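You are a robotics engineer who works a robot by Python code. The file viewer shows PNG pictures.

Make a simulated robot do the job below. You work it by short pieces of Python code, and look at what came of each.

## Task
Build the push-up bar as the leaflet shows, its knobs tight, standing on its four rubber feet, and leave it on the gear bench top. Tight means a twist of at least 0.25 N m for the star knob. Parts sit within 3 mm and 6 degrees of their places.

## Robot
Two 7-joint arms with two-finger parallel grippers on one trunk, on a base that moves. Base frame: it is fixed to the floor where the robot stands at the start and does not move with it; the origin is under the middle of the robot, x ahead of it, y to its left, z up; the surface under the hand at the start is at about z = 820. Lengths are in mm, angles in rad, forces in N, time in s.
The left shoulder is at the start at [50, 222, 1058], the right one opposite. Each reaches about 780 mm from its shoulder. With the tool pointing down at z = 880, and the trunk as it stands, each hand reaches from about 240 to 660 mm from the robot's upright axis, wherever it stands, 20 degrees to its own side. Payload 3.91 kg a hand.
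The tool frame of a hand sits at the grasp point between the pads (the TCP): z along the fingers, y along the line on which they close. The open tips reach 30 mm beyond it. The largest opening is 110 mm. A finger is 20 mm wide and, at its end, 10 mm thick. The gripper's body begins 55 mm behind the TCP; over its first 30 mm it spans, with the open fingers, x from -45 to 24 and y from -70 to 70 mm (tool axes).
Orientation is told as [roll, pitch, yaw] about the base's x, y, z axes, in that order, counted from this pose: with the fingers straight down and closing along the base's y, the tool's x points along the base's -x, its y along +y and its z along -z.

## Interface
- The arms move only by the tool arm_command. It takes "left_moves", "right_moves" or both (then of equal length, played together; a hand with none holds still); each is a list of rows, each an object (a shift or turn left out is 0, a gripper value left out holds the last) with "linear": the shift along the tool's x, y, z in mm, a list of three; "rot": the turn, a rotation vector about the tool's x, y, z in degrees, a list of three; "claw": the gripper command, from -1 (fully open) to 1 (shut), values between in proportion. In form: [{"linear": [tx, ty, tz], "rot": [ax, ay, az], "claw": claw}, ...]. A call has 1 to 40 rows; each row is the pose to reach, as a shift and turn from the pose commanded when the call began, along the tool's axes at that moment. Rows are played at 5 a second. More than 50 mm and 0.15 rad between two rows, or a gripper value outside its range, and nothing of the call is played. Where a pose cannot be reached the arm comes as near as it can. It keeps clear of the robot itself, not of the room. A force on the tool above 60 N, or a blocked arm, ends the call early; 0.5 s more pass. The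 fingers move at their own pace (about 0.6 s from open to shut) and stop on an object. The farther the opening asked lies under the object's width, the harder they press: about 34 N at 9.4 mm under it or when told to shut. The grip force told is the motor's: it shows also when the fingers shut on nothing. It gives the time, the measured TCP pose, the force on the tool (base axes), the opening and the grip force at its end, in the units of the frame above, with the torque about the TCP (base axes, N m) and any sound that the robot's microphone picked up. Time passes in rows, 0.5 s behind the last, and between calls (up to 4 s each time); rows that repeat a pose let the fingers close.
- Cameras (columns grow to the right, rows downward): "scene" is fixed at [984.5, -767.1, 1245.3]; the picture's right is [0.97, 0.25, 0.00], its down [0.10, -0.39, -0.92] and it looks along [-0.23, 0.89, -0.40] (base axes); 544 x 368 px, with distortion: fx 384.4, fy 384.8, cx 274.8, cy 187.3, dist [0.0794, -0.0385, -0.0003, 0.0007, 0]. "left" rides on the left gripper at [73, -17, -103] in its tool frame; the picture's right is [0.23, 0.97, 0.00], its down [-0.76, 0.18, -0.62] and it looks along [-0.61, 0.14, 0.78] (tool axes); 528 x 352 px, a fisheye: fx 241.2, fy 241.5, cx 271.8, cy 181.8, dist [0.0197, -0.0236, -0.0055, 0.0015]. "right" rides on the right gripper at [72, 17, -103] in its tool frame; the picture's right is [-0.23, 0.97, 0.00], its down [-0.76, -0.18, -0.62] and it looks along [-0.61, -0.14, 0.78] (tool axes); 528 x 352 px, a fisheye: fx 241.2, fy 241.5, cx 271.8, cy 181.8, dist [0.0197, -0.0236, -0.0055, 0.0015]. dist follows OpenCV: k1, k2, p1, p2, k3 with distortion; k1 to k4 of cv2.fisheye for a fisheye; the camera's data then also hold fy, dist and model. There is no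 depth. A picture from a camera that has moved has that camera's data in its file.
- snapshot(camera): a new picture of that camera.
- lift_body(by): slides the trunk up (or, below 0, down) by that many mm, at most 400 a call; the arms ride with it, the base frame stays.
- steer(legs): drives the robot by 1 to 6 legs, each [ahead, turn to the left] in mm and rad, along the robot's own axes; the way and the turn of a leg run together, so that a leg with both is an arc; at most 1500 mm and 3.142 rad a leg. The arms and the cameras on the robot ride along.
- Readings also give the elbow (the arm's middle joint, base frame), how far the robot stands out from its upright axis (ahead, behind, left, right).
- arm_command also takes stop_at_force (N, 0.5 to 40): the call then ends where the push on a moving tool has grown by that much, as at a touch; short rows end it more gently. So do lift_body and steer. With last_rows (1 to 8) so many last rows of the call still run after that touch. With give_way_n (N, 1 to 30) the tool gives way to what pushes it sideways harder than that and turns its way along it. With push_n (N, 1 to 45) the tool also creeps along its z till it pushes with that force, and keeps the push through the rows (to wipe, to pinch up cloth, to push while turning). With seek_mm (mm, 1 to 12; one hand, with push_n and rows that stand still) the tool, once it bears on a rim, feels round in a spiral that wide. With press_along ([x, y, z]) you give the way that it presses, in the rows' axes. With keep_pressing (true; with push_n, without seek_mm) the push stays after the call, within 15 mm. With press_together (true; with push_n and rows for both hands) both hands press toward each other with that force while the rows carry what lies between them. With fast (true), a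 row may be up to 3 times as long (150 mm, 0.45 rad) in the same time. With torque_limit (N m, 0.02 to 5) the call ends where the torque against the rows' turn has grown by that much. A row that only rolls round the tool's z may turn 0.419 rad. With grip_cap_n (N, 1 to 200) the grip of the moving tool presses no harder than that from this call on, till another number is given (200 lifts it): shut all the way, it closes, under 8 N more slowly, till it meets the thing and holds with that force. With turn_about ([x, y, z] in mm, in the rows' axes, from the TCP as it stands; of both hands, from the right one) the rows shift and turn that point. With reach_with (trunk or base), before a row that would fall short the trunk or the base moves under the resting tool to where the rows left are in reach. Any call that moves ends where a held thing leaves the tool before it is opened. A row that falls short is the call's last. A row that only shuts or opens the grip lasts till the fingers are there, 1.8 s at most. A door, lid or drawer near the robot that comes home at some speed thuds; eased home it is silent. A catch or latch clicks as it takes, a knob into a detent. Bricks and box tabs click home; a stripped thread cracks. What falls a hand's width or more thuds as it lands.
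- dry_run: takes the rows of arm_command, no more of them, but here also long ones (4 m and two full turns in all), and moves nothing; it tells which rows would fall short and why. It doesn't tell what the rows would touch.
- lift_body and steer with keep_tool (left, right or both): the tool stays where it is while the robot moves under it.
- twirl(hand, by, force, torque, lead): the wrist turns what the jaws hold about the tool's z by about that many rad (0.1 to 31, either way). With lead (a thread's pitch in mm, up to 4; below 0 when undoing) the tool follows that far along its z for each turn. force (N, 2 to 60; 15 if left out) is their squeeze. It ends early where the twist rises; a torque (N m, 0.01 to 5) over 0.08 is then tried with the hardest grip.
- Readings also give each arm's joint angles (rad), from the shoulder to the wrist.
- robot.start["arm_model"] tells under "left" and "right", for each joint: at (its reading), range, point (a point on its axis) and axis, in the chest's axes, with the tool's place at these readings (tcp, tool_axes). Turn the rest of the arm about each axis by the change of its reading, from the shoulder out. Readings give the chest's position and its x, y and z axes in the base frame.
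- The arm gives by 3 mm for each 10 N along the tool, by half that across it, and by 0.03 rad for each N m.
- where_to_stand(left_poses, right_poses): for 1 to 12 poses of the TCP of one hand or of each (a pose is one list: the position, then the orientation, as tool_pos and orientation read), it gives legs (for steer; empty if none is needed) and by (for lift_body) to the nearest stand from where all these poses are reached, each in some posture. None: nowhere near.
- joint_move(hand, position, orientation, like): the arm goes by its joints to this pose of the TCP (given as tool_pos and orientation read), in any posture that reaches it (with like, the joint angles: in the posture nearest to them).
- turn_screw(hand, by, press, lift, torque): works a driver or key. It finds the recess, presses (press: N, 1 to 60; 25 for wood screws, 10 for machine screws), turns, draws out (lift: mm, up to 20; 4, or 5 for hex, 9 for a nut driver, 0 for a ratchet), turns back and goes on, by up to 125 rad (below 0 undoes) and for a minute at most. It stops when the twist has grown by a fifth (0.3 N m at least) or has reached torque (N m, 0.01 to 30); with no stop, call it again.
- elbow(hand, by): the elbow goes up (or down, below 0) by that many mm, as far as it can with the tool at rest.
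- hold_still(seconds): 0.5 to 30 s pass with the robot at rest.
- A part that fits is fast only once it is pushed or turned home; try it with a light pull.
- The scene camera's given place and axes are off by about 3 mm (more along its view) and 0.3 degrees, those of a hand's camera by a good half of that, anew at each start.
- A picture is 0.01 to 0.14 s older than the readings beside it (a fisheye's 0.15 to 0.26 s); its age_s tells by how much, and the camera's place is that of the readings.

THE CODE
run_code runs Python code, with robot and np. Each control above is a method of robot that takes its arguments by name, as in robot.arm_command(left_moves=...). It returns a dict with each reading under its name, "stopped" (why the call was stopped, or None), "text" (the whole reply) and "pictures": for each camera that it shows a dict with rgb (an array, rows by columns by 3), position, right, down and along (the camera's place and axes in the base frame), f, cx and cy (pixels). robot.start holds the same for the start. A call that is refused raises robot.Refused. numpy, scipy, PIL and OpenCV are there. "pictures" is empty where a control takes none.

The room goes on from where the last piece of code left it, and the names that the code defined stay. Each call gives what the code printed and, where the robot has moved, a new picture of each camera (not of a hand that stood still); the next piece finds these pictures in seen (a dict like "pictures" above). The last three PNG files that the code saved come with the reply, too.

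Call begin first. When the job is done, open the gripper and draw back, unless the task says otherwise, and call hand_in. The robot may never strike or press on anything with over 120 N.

Request:
begin()

```text
The code runs in /workdir/runs/start0.
t: 0.0
left_tool_pos: [351.3, 304.8, 1098.0]
left_orientation: [0.0, 0.0, 0.003]
left_ft_force: [0.0, -0.2, -0.6]
left_torque: [0.0, 0.03, 0.05]
left_grip_width: 110.1
left_grasp_force: 0.0
left_joint angles: [-0.199, 2.243, 0.6, 1.833, 2.295, -1.674, 0.578]
left_elbow: [102.4, 451.1, 1246.3]
right_tool_pos: [460.6, -53.3, 1069.8]
right_orientation: [0.001, -0.001, 0.001]
right_ft_force: [0.3, 0.0, 0.0]
right_torque: [0.02, 0.02, -0.01]
right_grip_width: 110.1
right_grasp_force: 0.1
right_joint angles: [1.85, 0.272, -1.295, 1.323, -1.381, 1.97, -2.014]
right_elbow: [330.9, -284.4, 1144.1]
trunk travel left (down, up): [-300.0, 182.0]
robot x, y, heading: [-2.7, -0.2, -0.001]
stands out: [506.0, 293.0, 523.0, 353.0]
chest position: [-0.9, 0.3, 1057.5]
chest axes: [[1.0, 0.0, 0.0], [0.0, 1.0, 0.0], [0.0, 0.0, 1.0]]
at 0 s; pictures: scene, right, left
```

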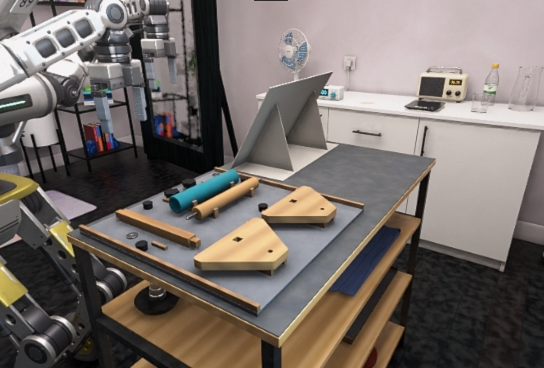

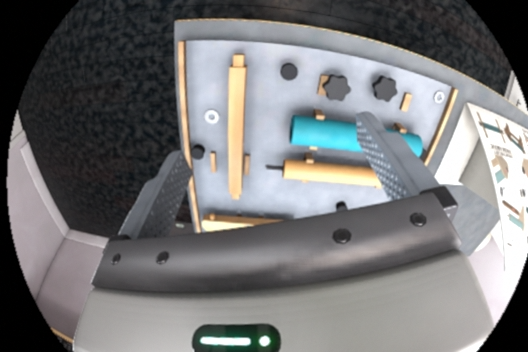

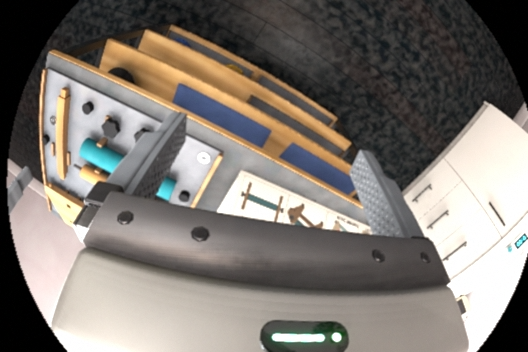

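```python
import cv2, json
from PIL import Image
print(robot.start.keys())
for k,v in robot.start.items():
    if k not in ('pictures',): print(k, v)
for c,p in robot.start['pictures'].items():
    print(c, {k:(v if k!='rgb' else v.shape) for k,v in p.items()})
def save(p,name,scale=3,crop=None):
    im=p['rgb'] if isinstance(p,dict) else p
    if crop: im=im[crop[1]:crop[3],crop[0]:crop[2]]
    im=cv2.resize(im,None,fx=scale,fy=scale,interpolation=cv2.INTER_CUBIC)
    Image.fromarray(im).save(name)
save(robot.start['pictures']['scene'],'s.png',4,(50,60,450,368))
save(robot.start['pictures']['right'],'r.png',4,(150,0,528,250))
```

```text
dict_keys(['stopped', 'text', 't', 'left_tool_pos', 'left_orientation', 'left_ft_force', 'left_torque', 'left_grip_width', 'left_grasp_force', 'left_joint angles', 'left_elbow', 'right_tool_pos', 'right_orientation', 'right_ft_force', 'right_torque', 'right_grip_width', 'right_grasp_force', 'right_joint angles', 'right_elbow', 'trunk travel left (down, up)', 'robot x, y, heading', 'stands out', 'chest position', 'chest axes', 'pictures', 'arm_model'])
stopped None
text t: 0.0
left_tool_pos: [351.3, 304.8, 1098.0]
left_orientation: [0.0, 0.0, 0.003]
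left_ft_force: [0.0, -0.2, -0.6]
left_torque: [0.0, 0.03, 0.05]
left_grip_width: 110.1
left_grasp_force: 0.0
left_joint angles: [-0.199, 2.243, 0.6, 1.833, 2.295, -1.674, 0.578]
left_elbow: [102.4, 451.1, 1246.3]
right_tool_pos: [460.6, -53.3, 1069.8]
right_orientation: [0.001, -0.001, 0.001]
right_ft_force: [0.3, 0.0, 0.0]
right_torque: [0.02, 0.02, -0.01]
right_grip_width: 110.1
right_grasp_force: 0.1
right_joint angles: [1.85, 0.272, -1.295, 1.323, -1.381, 1.97, -2.014]
right_elbow: [330.9, -284.4, 1144.1]
trunk travel left (down, up): [-300.0, 182.0]
robot x, y, heading: [-2.7, -0.2, -0.001]
stands out: [506.0, 293.0, 523.0, 353.0]
chest position: [-0.9, 0.3, 1057.5]
chest axes: [[1.0, 0.0, 0.0], [0.0, 1.0, 0.0], [0.0, 0.0, 1.0]]
t 0.0
left_tool_pos [351.3, 304.8, 1098.0]
left_orientation [0.0, 0.0, 0.003]
left_ft_force [0.0, -0.2, -0.6]
left_torque [0.0, 0.03, 0.05]
left_grip_width 110.1
left_grasp_force 0.0
left_joint angles [-0.199, 2.243, 0.6, 1.833, 2.295, -1.674, 0.578]
left_elbow [102.4, 451.1, 1246.3]
right_tool_pos [460.6, -53.3, 1069.8]
right_orientation [0.001, -0.001, 0.001]
right_ft_force [0.3, 0.0, 0.0]
right_torque [0.02, 0.02, -0.01]
right_grip_width 110.1
right_grasp_force 0.1
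right_joint angles [1.85, 0.272, -1.295, 1.323, -1.381, 1.97, -2.014]
right_elbow [330.9, -284.4, 1144.1]
trunk travel left (down, up) [-300.0, 182.0]
robot x, y, heading [-2.7, -0.2, -0.001]
stands out [506.0, 293.0, 523.0, 353.0]
chest position [-0.9, 0.3, 1057.5]
chest axes [[1.0, 0.0, 0.0], [0.0, 1.0, 0.0], [0.0, 0.0, 1.0]]
arm_model {'left': {'at': [-0.19862, 2.24292, 0.60022, 1.83207, 2.29528, -1.67412, 0.5777], 'range': [[-1.15192, 2.96706], [-0.40143, 2.56563], [-2.56563, 2.56563], [0.03491, 2.51327], [-2.86234, 2.86234], [-2.00713, 2.00713], [-3.00197, 3.00197]], 'point': [[50.0, 157.8, 0.0], [50.0, 222.2, 0.0], [61.0, 292.1, 54.5], [104.5, 448.1, 187.1], [188.3, 411.5, 209.8], [351.7, 305.3, 230.1], [351.7, 305.3, 175.1]], 'axis': [[0.0, -1.0, 0.0], [0.9803, 0.0, -0.1973], [-0.1228, -0.7825, -0.6104], [0.4264, 0.5137, -0.7445], [-0.834, 0.5418, -0.1038], [-0.5448, -0.8386, -0.0004], [-0.0007, 0.0, 1.0]], 'slides': [False, False, False, False, False, False, False], 'tcp': [351.8, 305.3, 40.1], 'tool_axes': [[-1.0, -0.0016, -0.0007], [-0.0016, 1.0, 0.0], [0.0007, 0.0, -1.0]]}, 'right': {'at': [1.8497, 0.27245, -1.29451, 1.32261, -1.37968, 1.97013, -2.01411], 'range': [[-1.15192, 2.96706], [-0.40143, 2.56563], [-2.56563, 2.56563], [0.03491, 2.51327], [-2.86234, 2.86234], [-2.00713, 2.00713], [-3.00197, 3.00197]], 'point': [[50.0, -157.8, 0.0], [50.0, -222.2, 0.0], [132.7, -246.3, 23.7], [329.0, -283.8, 85.6], [382.6, -216.9, 124.9], [460.1, -53.9, 201.0], [460.1, -53.9, 146.0]], 'axis': [[0.0, -1.0, 0.0], [0.2754, 0.0, -0.9613], [0.9259, -0.2691, 0.2652], [-0.3355, -0.2627, 0.9047], [0.3959, 0.8321, 0.3885], [-0.903, 0.4297, -0.0002], [0.0, -0.0004, -1.0]], 'slides': [False, False, False, False, False, False, False], 'tcp': [460.1, -54.0, 11.0], 'tool_axes': [[-1.0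, 0.0008, 0.0], [0.0008, 1.0, -0.0004], [0.0, -0.0004, -1.0]]}}
scene {'position': array([ 984.5, -767.1, 1245.3]), 'right': array([0.967 , 0.2548, 0.    ]), 'down': array([ 0.1015, -0.385 , -0.9173]), 'along': array([-0.2337,  0.887 , -0.3982]), 'f': 384.4, 'cx': 274.8, 'cy': 187.3, 'fy': 384.8, 'dist': array([ 0.0794, -0.0385, -0.0003,  0.0007,  0.    ]), 'model': 'radial', 'age_s': 0.047, 'rgb': (368, 544, 3)}
right {'position': array([ 387.9,  -36.4, 1172.5]), 'right': array([2.276e-01, 9.738e-01, 2.000e-04]), 'down': array([ 0.7612, -0.1781,  0.6236]), 'along': array([ 0.6073, -0.1417, -0.7817]), 'f': 241.2, 'cx': 271.8, 'cy': 181.8, 'fy': 241.5, 'dist': array([ 0.0197, -0.0236, -0.0055,  0.0015]), 'model': 'fisheye', 'age_s': 0.244, 'rgb': (352, 528, 3)}
left {'position': array([ 278.4,  287.6, 1201.6]), 'right': array([-0.2288,  0.9735, -0.0013]), 'down': array([0.76  , 0.1795, 0.6247]), 'along': array([ 0.6083,  0.142 , -0.7809]), 'f': 241.2, 'cx': 271.8, 'cy': 181.8, 'fy': 241.5, 'dist': array([ 0.0197, -0.0236, -0.0055,  0.0015]), 'model': 'fisheye', 'age_s': 0.226, 'rgb': (352, 528, 3)}
at 0 s; pictures: s.png, r.png
```

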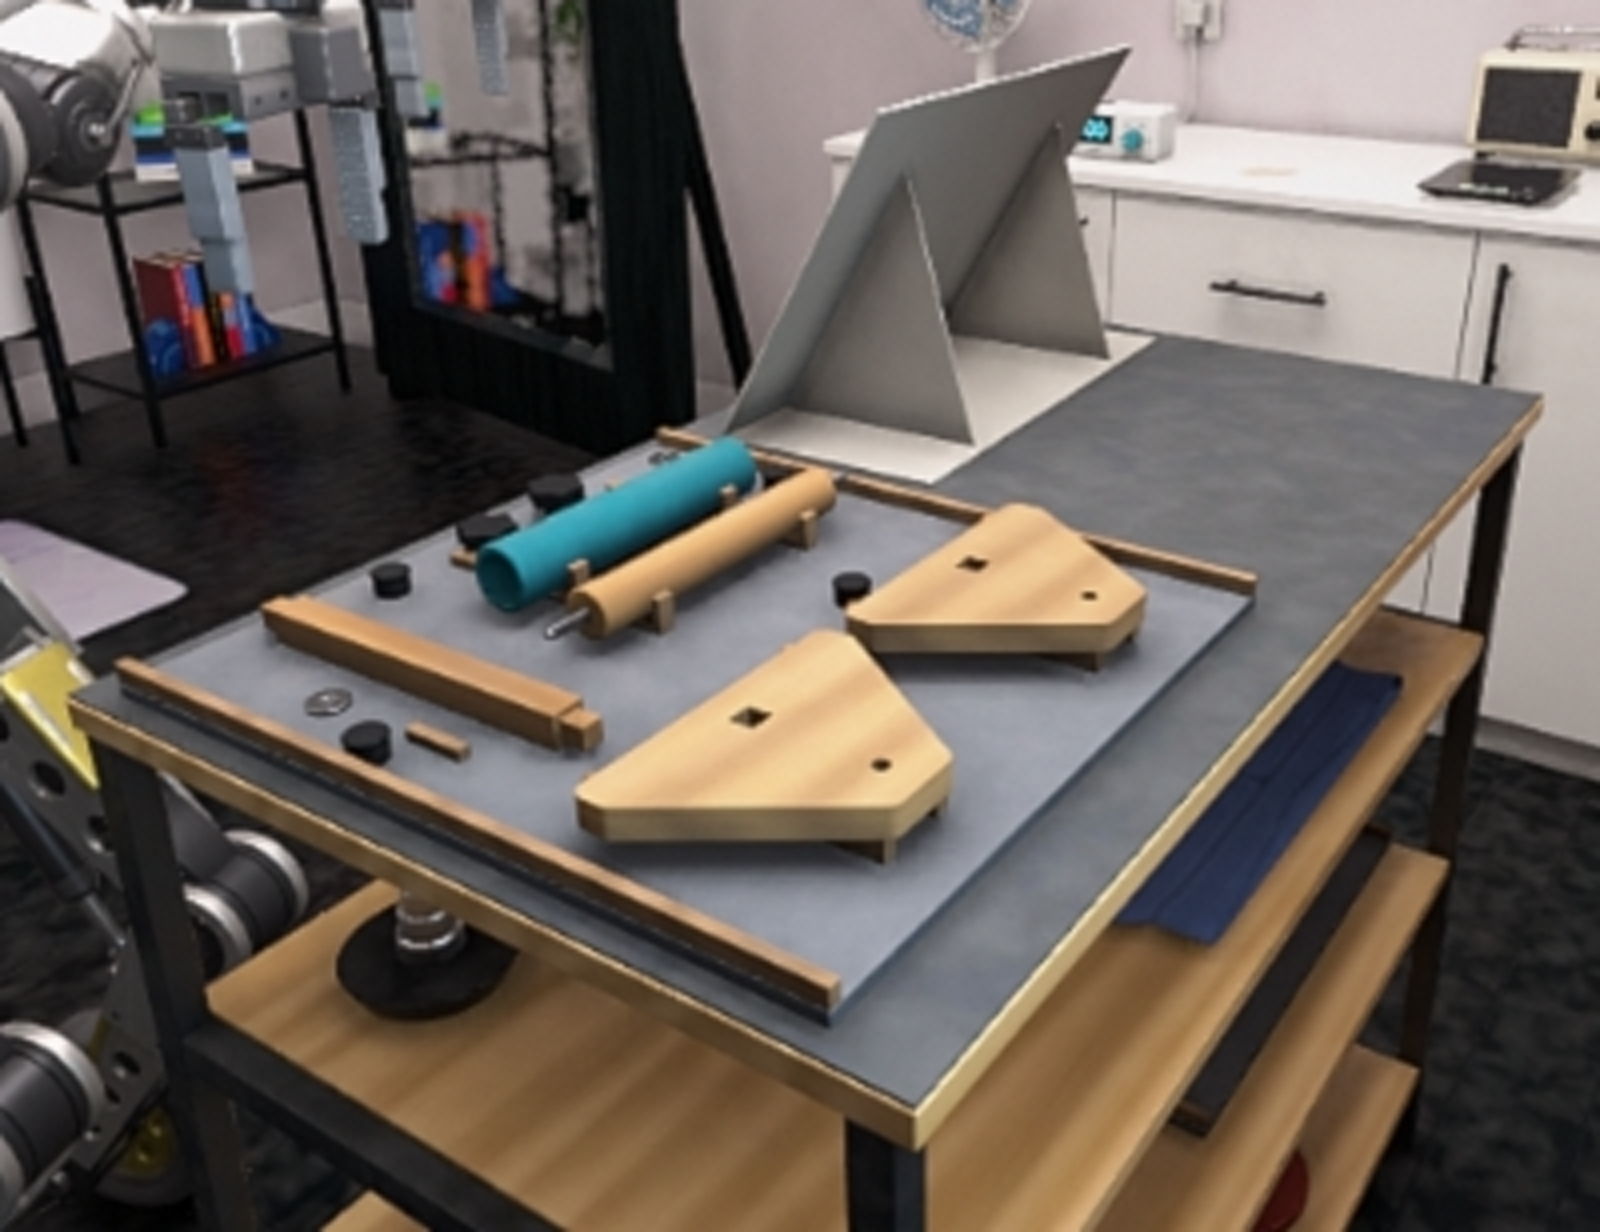

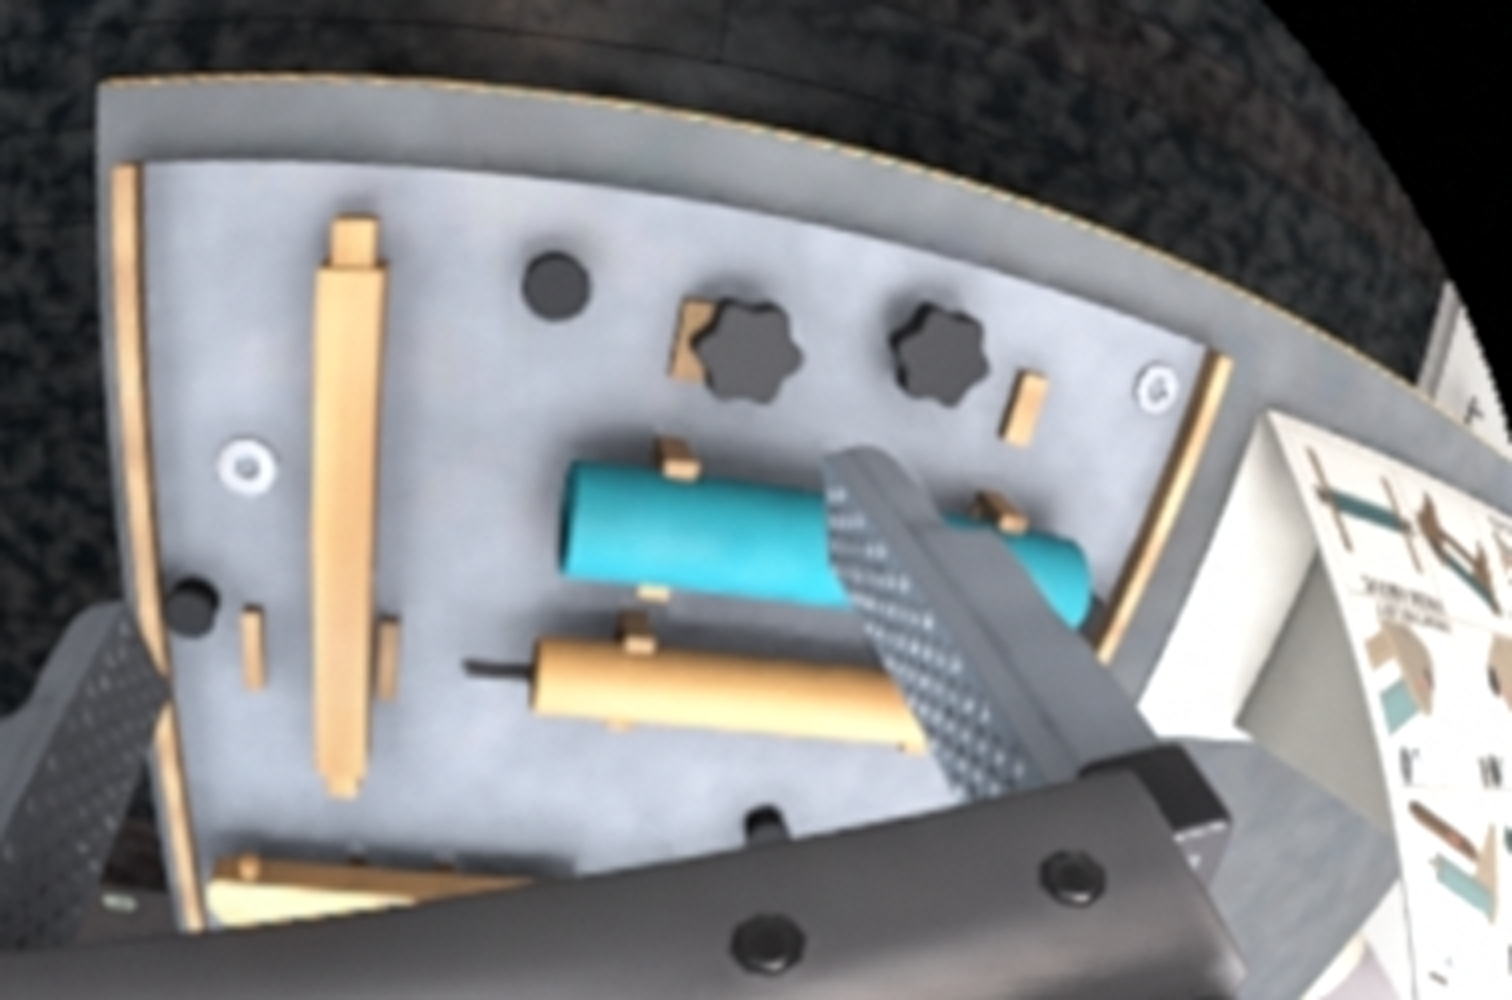

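```python
from scipy.spatial.transform import Rotation as Rot
np.set_printoptions(precision=2,suppress=True,linewidth=160)
R0=np.diag([-1.,1,-1])
def o2R(o): return Rot.from_euler('xyz',o).as_matrix()@R0
def R2o(R): return Rot.from_matrix(R@R0).as_euler('xyz')
def Rx(d): return Rot.from_euler('x',d,degrees=True).as_matrix()
def Ry(d): return Rot.from_euler('y',d,degrees=True).as_matrix()
def Rz(d): return Rot.from_euler('z',d,degrees=True).as_matrix()
def unit(v):
    v=np.array(v,float); return v/np.linalg.norm(v)
def camR(p):
    M=np.stack([p['right'],p['down'],p['along']],1).astype(float)
    U,_,Vt=np.linalg.svd(M); return U@Vt
def Kof(p): return np.array([[p['f'],0,p['cx']],[0,p.get('fy',p['f']),p['cy']],[0,0,1.]])
def proj(p,X):
    X=np.asarray(X,float); sh=X.shape[:-1]
    Xc=(X.reshape(-1,3)-p['position'])@camR(p)
    d=p['dist']
    if p['model']=='fisheye':
        r=np.hypot(Xc[:,0],Xc[:,1]); th=np.arctan2(r,Xc[:,2])
        td=th*(1+d[0]*th**2+d[1]*th**4+d[2]*th**6+d[3]*th**8)
        s=td/np.maximum(r,1e-9); x=Xc[:,0]*s; y=Xc[:,1]*s
        bad=th>1.35; x[bad]=-99
    else:
        a=Xc[:,0]/Xc[:,2]; b=Xc[:,1]/Xc[:,2]; r2=a*a+b*b
        k=1+d[0]*r2+d[1]*r2**2+d[4]*r2**3
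        x=a*k+2*d[2]*a*b+d[3]*(r2+2*a*a); y=b*k+d[2]*(r2+2*b*b)+2*d[3]*a*b
    return np.stack([x*p['f']+p['cx'],y*p['fy']+p['cy']],-1).reshape(sh+(2,))
def ray(p,uv):
    uv=np.array(uv,float).reshape(1,1,2)
    if p['model']=='fisheye':
        x=(uv[0,0,0]-p['cx'])/p['f']; y=(uv[0,0,1]-p['cy'])/p['fy']; td=np.hypot(x,y); th=td; d=p['dist']
        for i in range(30): th=td/(1+d[0]*th**2+d[1]*th**4+d[2]*th**6+d[3]*th**8)
        v=np.array([x/max(td,1e-9)*np.sin(th),y/max(td,1e-9)*np.sin(th),np.cos(th)])
    else:
        n=cv2.undistortPoints(uv,Kof(p),np.array(p['dist']))[0,0]; v=unit([n[0],n[1],1])
    return camR(p)@v
def onz(p,uv,z):
    r=ray(p,uv); return p['position']+r*(z-p['position'][2])/r[2]
def onplane(p,uv,P,n):
    r=ray(p,uv); return p['position']+r*np.dot(np.array(P)-p['position'],n)/np.dot(r,n)
def tri(obs):
    A=np.zeros((3,3));b=np.zeros(3)
    for p,uv in obs:
        r=ray(p,uv);M=np.eye(3)-np.outer(r,r);A+=M;b+=M@p['position']
    X=np.linalg.solve(A,b)
    return X,[np.round(proj(p,X)-uv,1) for p,uv in obs]
def plane_view(p,O,ex,ey,w,h,res):
    # O centre; ex picture right; ey picture down; size in mm; res px/mm
    u=(np.arange(int(w*res))+.5)/res-w/2; v=(np.arange(int(h*res))+.5)/res-h/2
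    U,V=np.meshgrid(u,v)
    X=np.array(O,float)+U[...,None]*np.array(ex,float)+V[...,None]*np.array(ey,float)
    m=proj(p,X).astype(np.float32)
    return cv2.remap(p['rgb'],m[...,0],m[...,1],cv2.INTER_CUBIC)
def top(p,z,x0,x1,y0,y1,res=2,name=None,step=50,grid=True):
    # top view: picture up = +x, picture left = +y
    im=plane_view(p,[(x0+x1)/2,(y0+y1)/2,z],[0,-1,0],[-1,0,0],y1-y0,x1-x0,res).copy()
    if grid:
        ov=im.copy()
        for x in np.arange(np.ceil(x0/step)*step,x1,step):
            v=int(round((x1-x)*res-.5)); cv2.line(ov,(0,v),(im.shape[1],v),(255,0,0),1)
        for y in np.arange(np.ceil(y0/step)*step,y1,step):
            u=int(round((y1-y)*res-.5)); cv2.line(ov,(u,0),(u,im.shape[0]),(255,0,0),1)
        im=cv2.addWeighted(ov,.35,im,.65,0)
        for x in np.arange(np.ceil(x0/step)*step,x1,step):
            v=int((x1-x)*res); cv2.putText(im,str(int(x)),(2,v-2),0,.45,(255,255,0),1,cv2.LINE_AA)
        for y in np.arange(np.ceil(y0/step)*step,y1,step):
            u=int((y1-y)*res); cv2.putText(im,str(int(y)),(u+2,12),0,.45,(255,255,0),1,cv2.LINE_AA)
    if name: Image.fromarray(im).save(name)
    return im
S=robot.start['pictures']
def sc(u,v): return (50+(u+.5)/4-.5,60+(v+.5)/4-.5)
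for n,uv in dict(bench_nr=(72,698),bench_fr=(918,1107),bench_fl=(1542,396),leaf_bl=(722,432),base_fr=(935,482),base_fl=(1155,337)).items():
    print(n,onz(S['scene'],sc(*uv),820))
print(tri([(S['scene'],sc(72,698)),(S['right'],(150+100/4,80/4))]))
print(tri([(S['scene'],sc(328,702)),(S['right'],(150+247/4-.4,466/4-.4))]))
top(S['scene'],825,250,950,-450,650,1.3,'a.png')
top(S['right'],825,250,950,-450,650,1.3,'b.png')
```

```text
bench_nr [ 370.48 -175.6   820.  ]
bench_fr [ 880.06 -346.13  820.  ]
bench_fl [1186.01  544.65  820.  ]
leaf_bl [559.41 294.64 820.  ]
base_fr [745.62 237.21 820.  ]
base_fl [860.86 634.58 820.  ]
(array([ 350.97, -165.39,  811.93]), [array([-3.5, -0.2]), array([3.7, 1.9])])
(array([ 509.55, -159.15,  827.19]), [array([-1.6,  0.4]), array([1.6, 1.1])])
at 0 s; pictures: a.png, b.png
```

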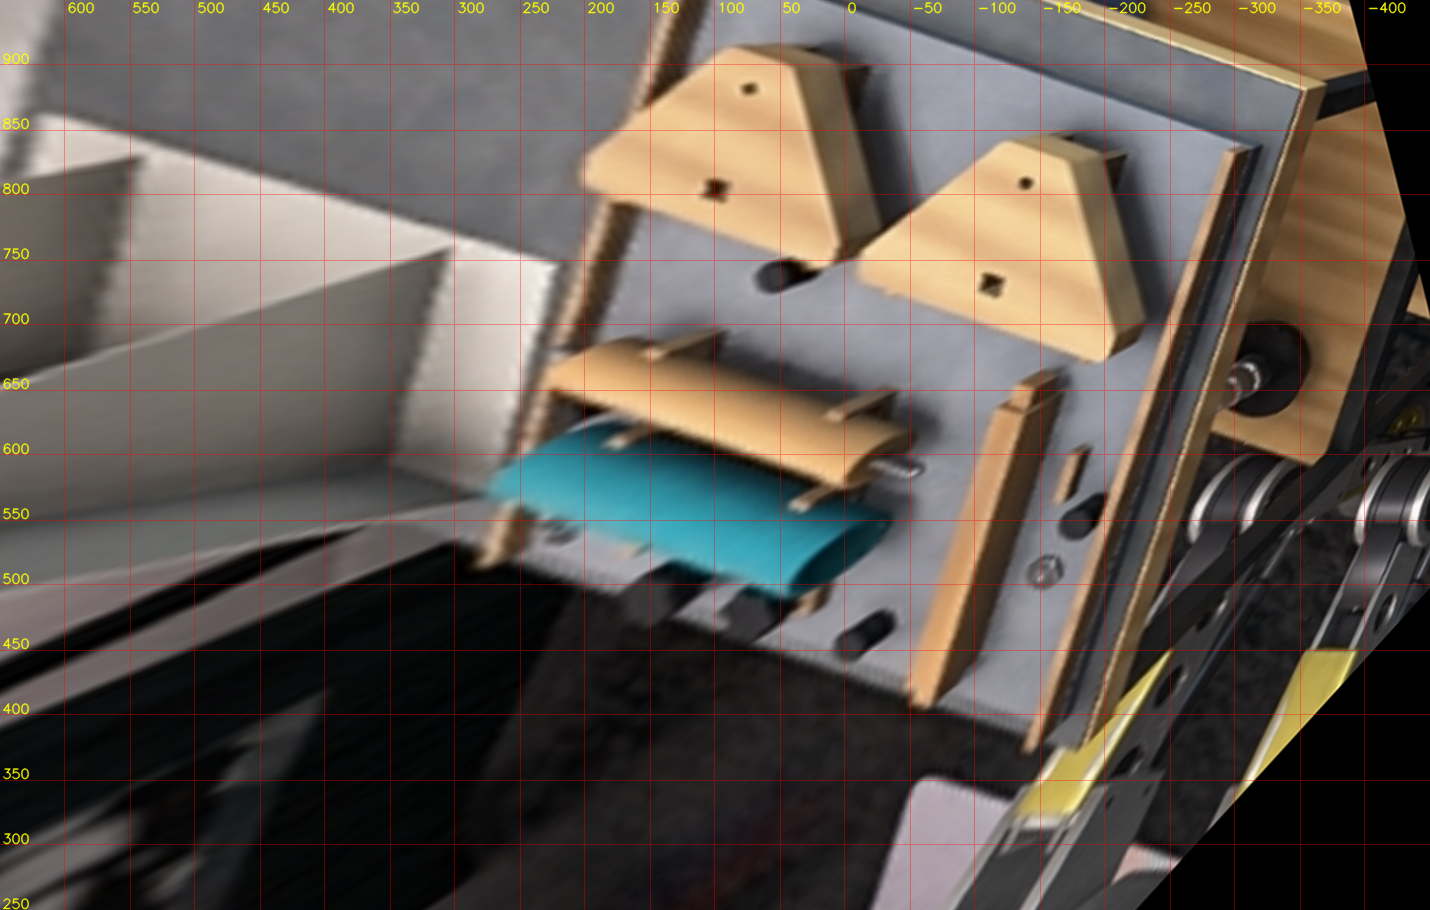

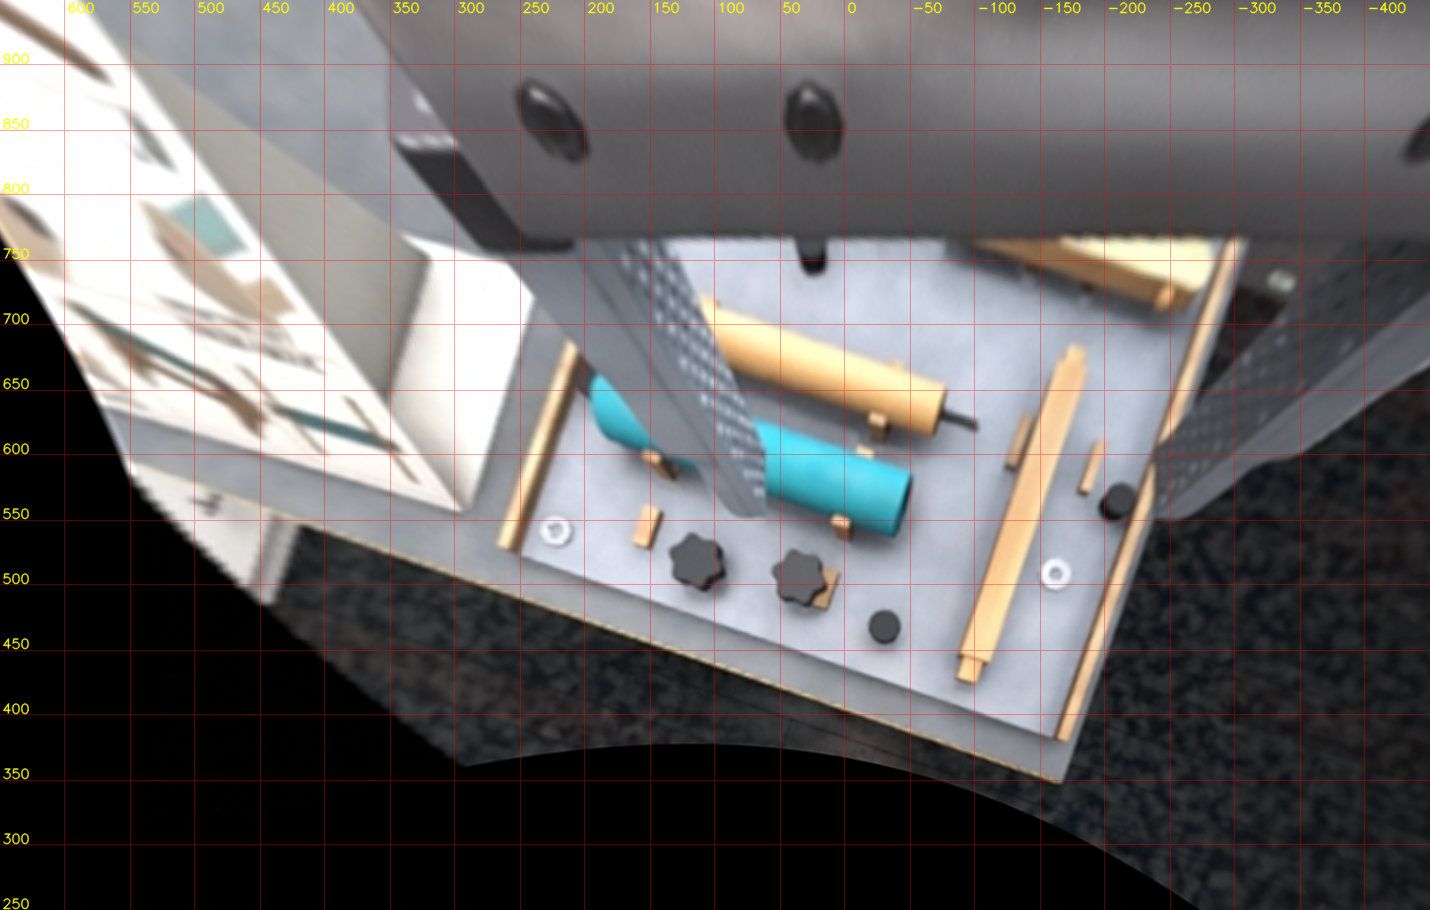

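```python
ST={'r':robot.start}
def upd(r):
    if 'left_tool_pos' in r or 'right_tool_pos' in r:
        d=dict(ST['r']); d.update(r); ST['r']=d
    return r
def pose(h): 
    r=ST['r']; return np.array(r[h+'_tool_pos'],float),o2R(r[h+'_orientation'])
def brief(r,h=None):
    hs=[h] if h else ['left','right']
    for k in hs:
        if k+'_tool_pos' in r:
            print(k,'pos',r[k+'_tool_pos'],'ori',np.round(np.degrees(r[k+'_orientation']),1),'F',r[k+'_ft_force'],'T',r[k+'_torque'],'w',r[k+'_grip_width'],'g',r[k+'_grasp_force'])
    if r.get('stopped'): print('STOPPED:',r['stopped'])
    known=('t:','left_','right_','trunk travel','robot x','stands out','chest ')
    for l in r['text'].split('\n'):
        if l.strip() and not l.startswith(known): print('  |',l)
def mkrows(h,way,step=35,astep=0.12,claw=None,ref=None):
    # way: list of (pos,R); straight lines between
    p0,Rr=ref if ref is not None else pose(h)
    rows=[];pp,RR=p0,Rr
    for p,R in way:
        p=pp if p is None else np.array(p,float); R=RR if R is None else R
        rv=Rot.from_matrix(RR.T@R).as_rotvec()
        n=max(1,int(np.ceil(max(np.linalg.norm(p-pp)/step,np.linalg.norm(rv)/astep))))
        for i in range(1,n+1):
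            pi=pp+(p-pp)*i/n; Ri=RR@Rot.from_rotvec(rv*i/n).as_matrix()
            row={'linear':(Rr.T@(pi-p0)).tolist(),'rot':np.degrees(Rot.from_matrix(Rr.T@Ri).as_rotvec()).tolist()}
            if claw is not None: row['claw']=claw
            rows.append(row)
        pp,RR=p,R
    return rows
def dry(h,way):
    r=robot.dry_run(**{h+'_moves':mkrows(h,way,step=150,astep=0.4)}); print(r['text']); return r
def move(h,p=None,R=None,way=None,step=35,astep=0.12,claw=None,q=False,**kw):
    way=way or [(p,R)]
    rows=mkrows(h,way,step,astep,claw)
    assert len(rows)<=40,len(rows)
    r=upd(robot.arm_command(**{h+'_moves':rows},**kw))
    if not q or r.get('stopped'): brief(r,h)
    return r
def snap(c):
    r=robot.snapshot(camera=c); return r['pictures'][c]
CAM={'left':np.array([73.,-17,-103]),'right':np.array([72.,17,-103])}
def lookpose(h,cam,target,yawoff=0):
    d=unit(np.array(target,float)-cam)
    yaw=np.degrees(np.arctan2(d[1],d[0]))+yawoff; tilt=np.degrees(np.arccos(-d[2]))-23
    R=Rz(yaw)@Ry(-tilt)@R0
    return np.array(cam)-R@CAM[h],R
print(tri([(S['scene'],sc(878,110)),(S['right'],(150+1480/4,1000/4))]))
print(onplane(S['scene'],sc(878,110),[557,295,820],[.33,.945,0]))
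p,R=lookpose('left',np.array([470,530,1110.]),[699,458,935])
print(p,np.degrees(R2o(R)))
dry('left',[(p,R)])
```

```text
(array([ 688.41,  294.22, 1071.85]), [array([ 0., -0.]), array([-0., -0.])])
[ 702.34  244.25 1080.  ]
[ 585.32  511.56 1059.12] [ -0.   -30.91 -17.45]
every row is in reach
at 0 s; pictures: scene
```

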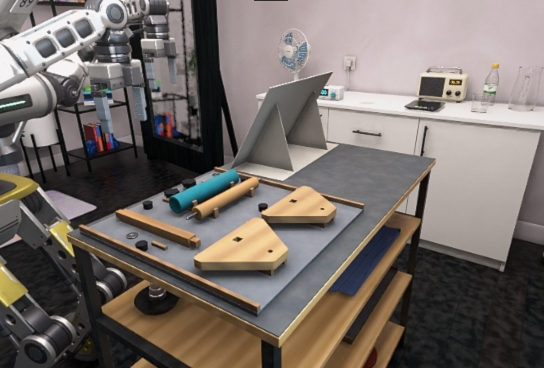

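```python
r=move('left',p,R)
P=snap('left')
a=np.radians(-18.5); ex=np.array([np.cos(a),np.sin(a),0]); ey=np.array([-np.sin(a),np.cos(a),0]); ez=np.array([0,0,1.])
up=ex*np.sin(np.radians(30))+ez*np.cos(np.radians(30))
LO=np.array([557,295,820.])+ey*210+up*150
Image.fromarray(plane_view(P,LO,-ey,-up,480,340,3)).save('a.png')
```

```text
left pos [587.3, 512.1, 1059.0] ori [ -0.2 -30.9 -17.5] F [-0.4, -0.9, -0.3] T [-0.01, -0.02, 0.04] w 110.1 g 0.0
  | left joints allow a turn about the tool's z of: [2.269, -3.665]
at 2 s; pictures: scene, left, a.png
```

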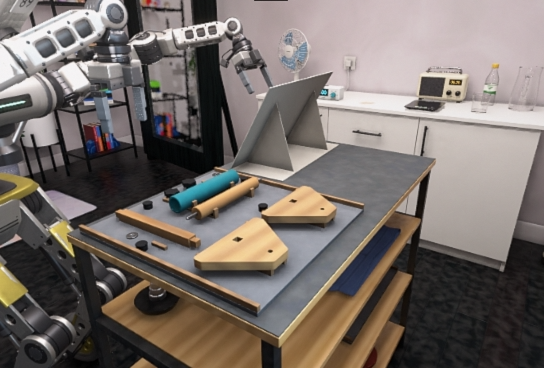

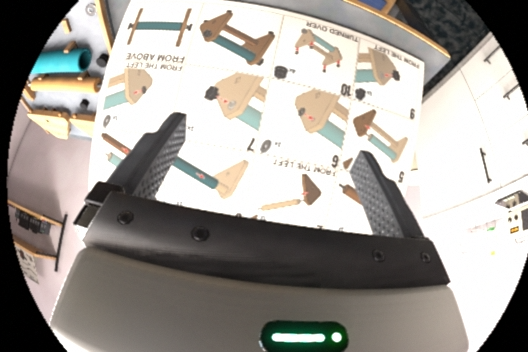

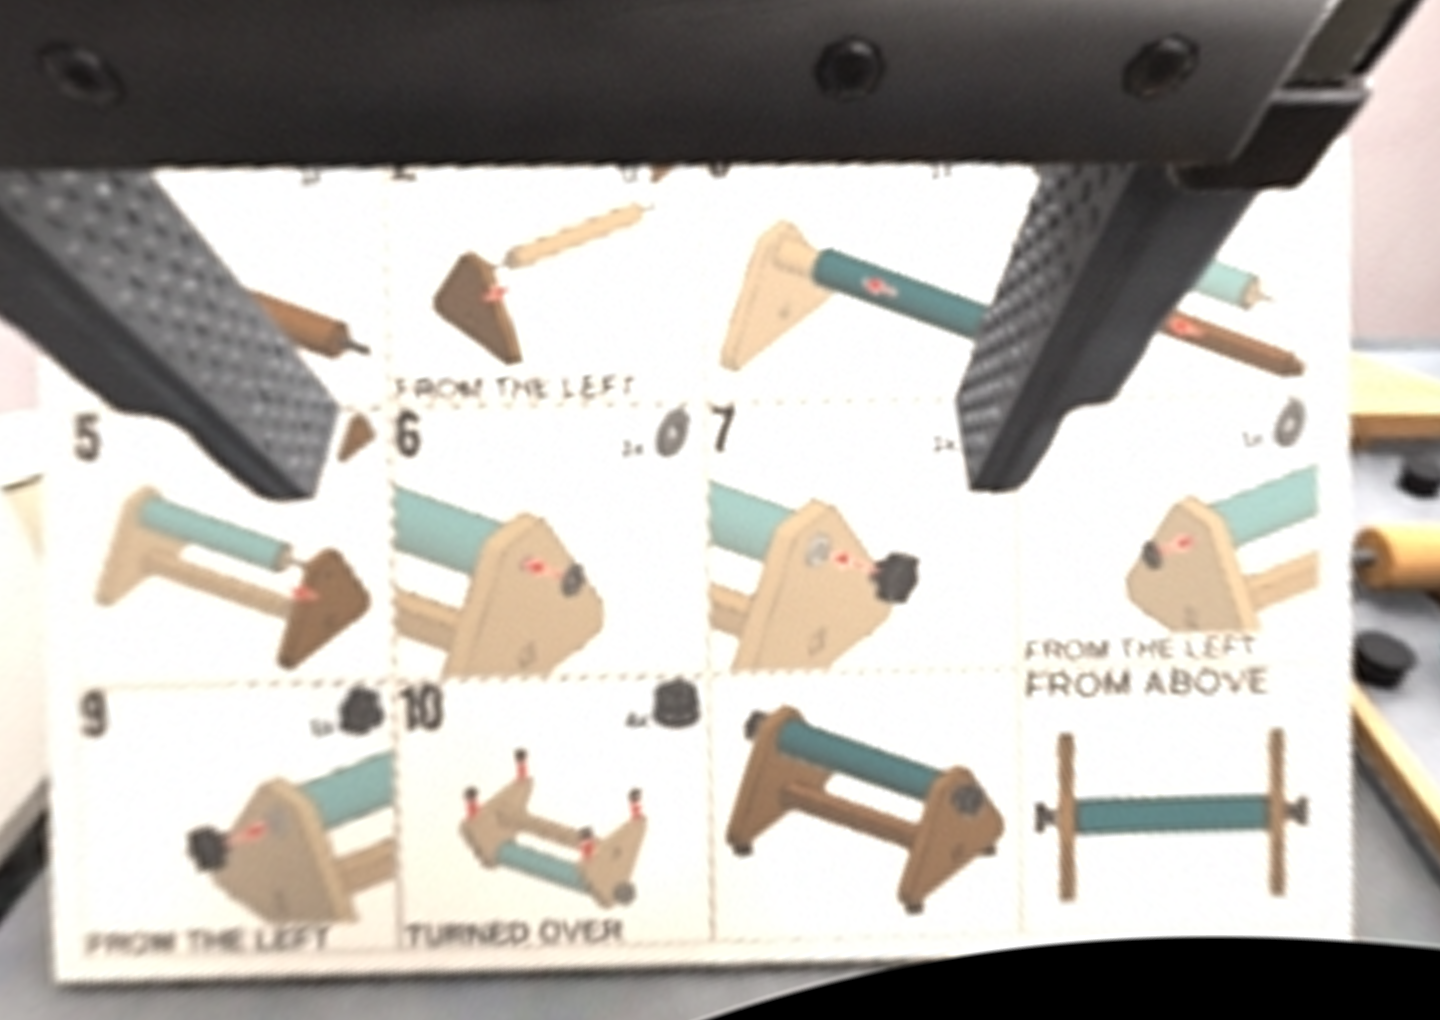

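```python
nL=np.cross(-ey,up); print(nL)
def leafshot(du,dv,dist,name,w=260,h=200):
    T=LO+ey*du+up*dv
    cam=T+nL*dist-up*25
    p,R=lookpose('left',cam,T)
    print('tcp clearance',np.dot(p-LO,nL))
    move('left',p,R,q=True)
    P=snap('left')
    Image.fromarray(plane_view(P,T,-ey,-up,w,h,5)).save(name)
    return P
L1=leafshot(120,95,215,'a.png')
L2=leafshot(-100,95,215,'b.png')
```

```text
[-0.82  0.27  0.5 ]
tcp clearance 95.60299138773505
tcp clearance 95.6029913877351
at 5 s; pictures: scene, left, a.png, b.png
```

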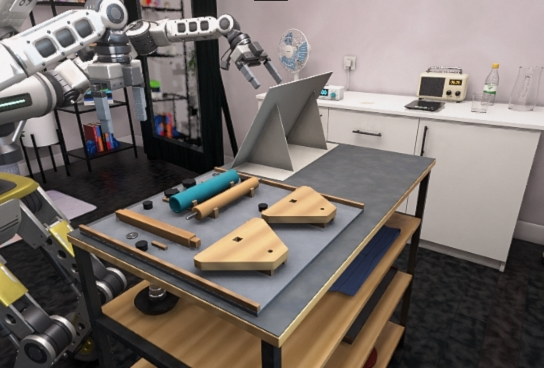

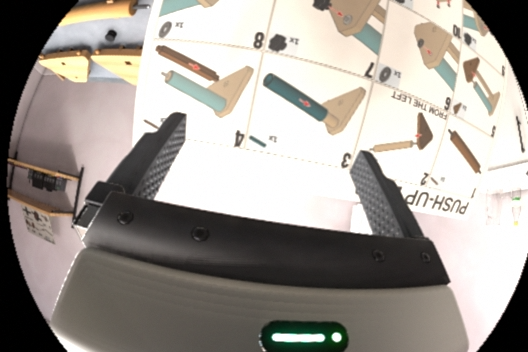

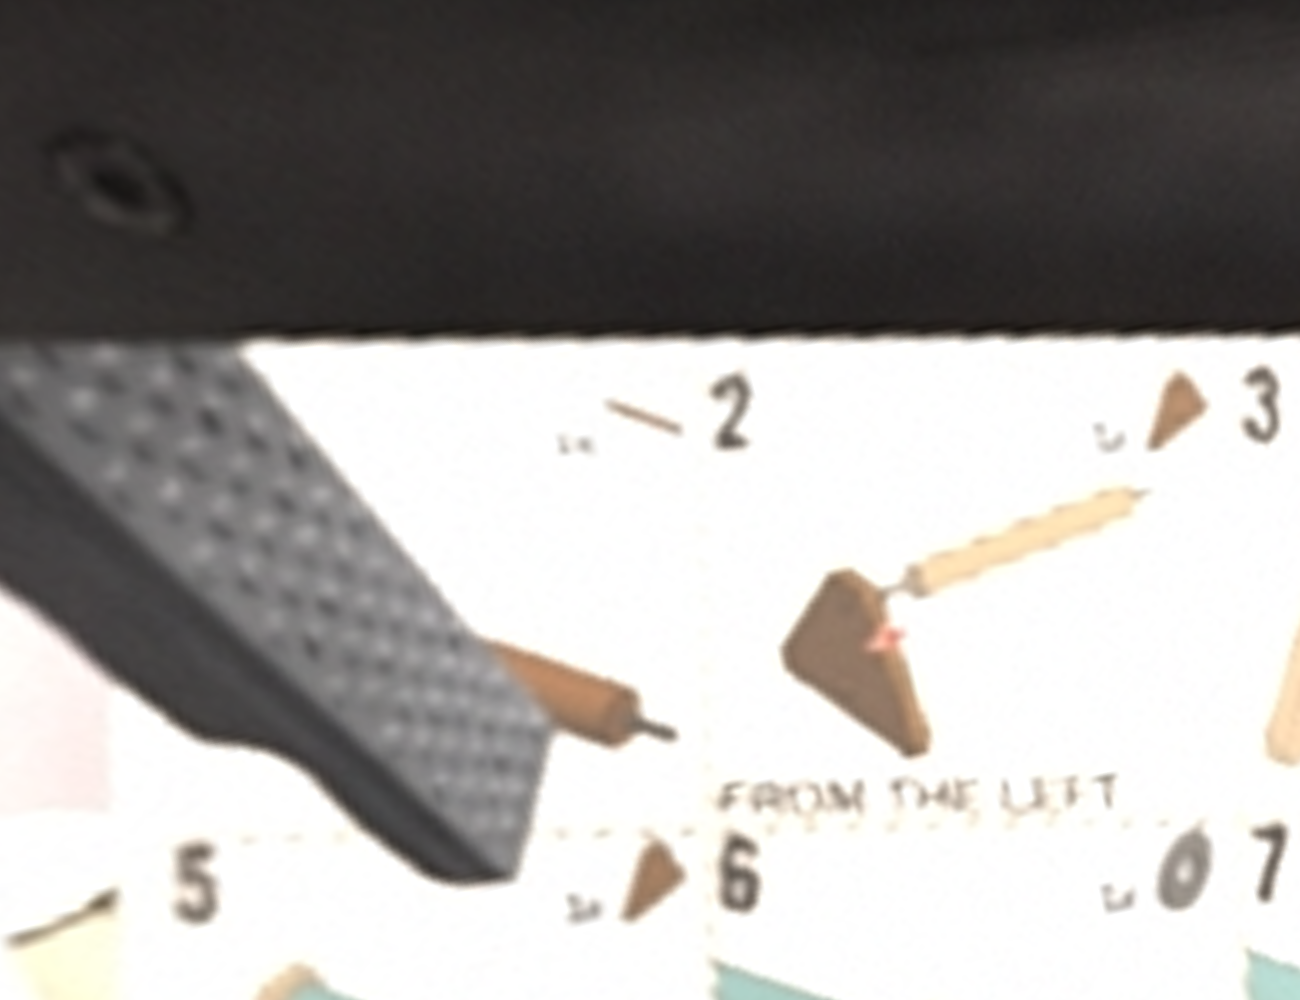

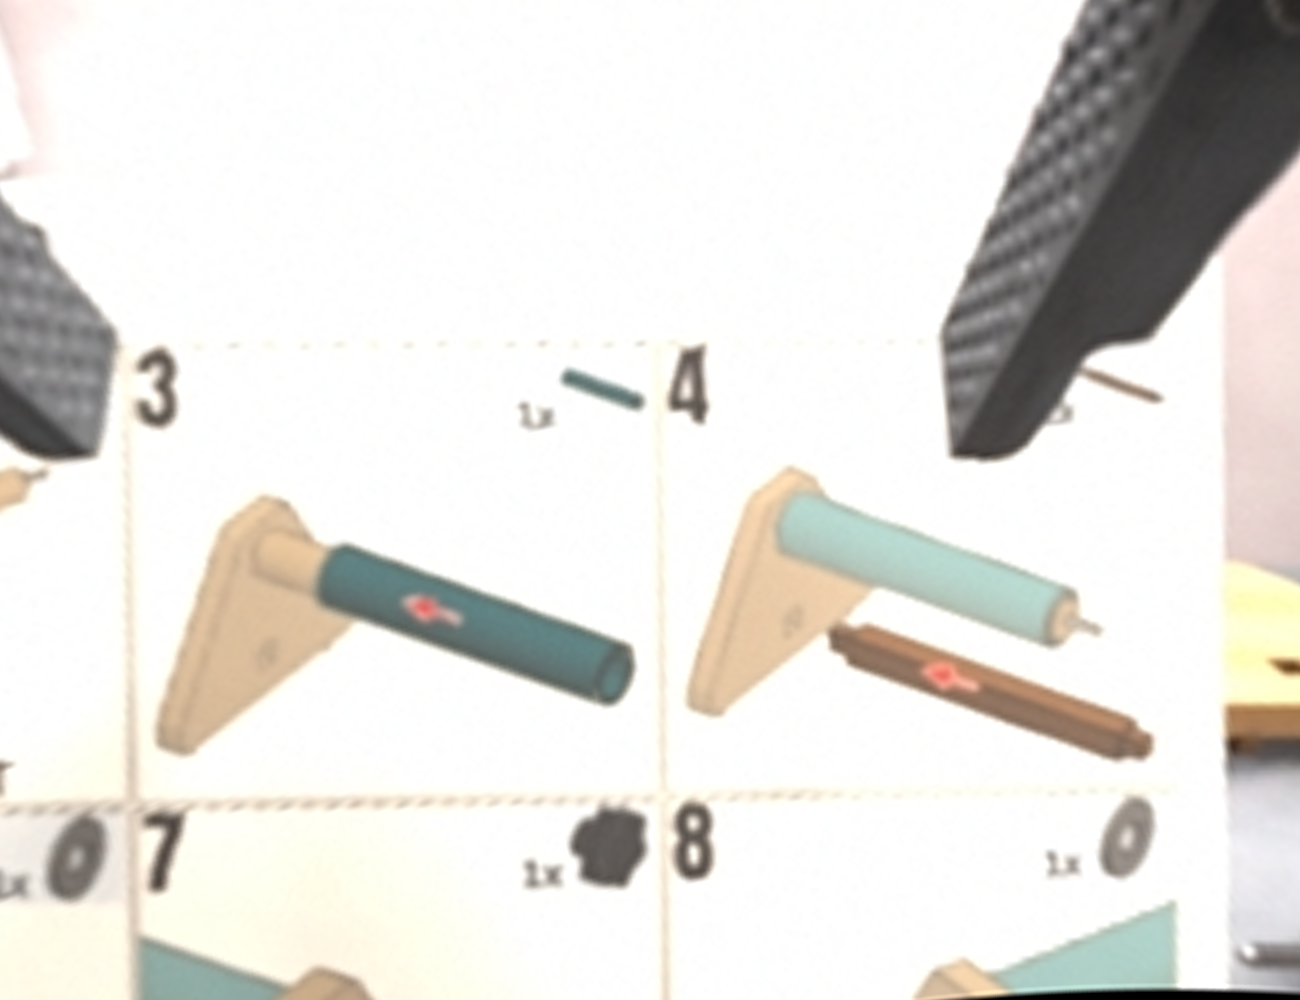

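```python
print(L1['position'],L2['position'])
L3=leafshot(130,125,215,'a.png',300,220)
brief(ST['r'],'left')
L4=leafshot(20,-100,200,'b.png',300,200)
brief(ST['r'],'left')
```

```text
[ 485.3  544.  1110.5] [ 516.3  422.5 1118.6]
tcp clearance 95.6029913877351
left pos [663.5, 453.4, 1097.9] ori [  0.1 -43.7 -18.7] F [0.0, -0.6, -0.4] T [0.0, 0.0, 0.0] w 110.1 g 0.0
  | left hand out of reach, approached as far as the arm can: row 2 (row 2: joint 1, 2 at its end (1 is at the shoulder); short by 9.0 mm and 0.0 rad)
  | left joints allow a turn about the tool's z of: [2.269, -3.665]
tcp clearance 80.9599667763718
left pos [600.8, 540.9, 918.8] ori [  0.  -44.4 -18.5] F [-0.1, 0.1, -0.4] T [-0.01, 0.06, -0.01] w 110.1 g 0.2
  | left joints allow a turn about the tool's z of: [1.92, -4.014]
at 8 s; pictures: scene, left, a.png, b.png
```

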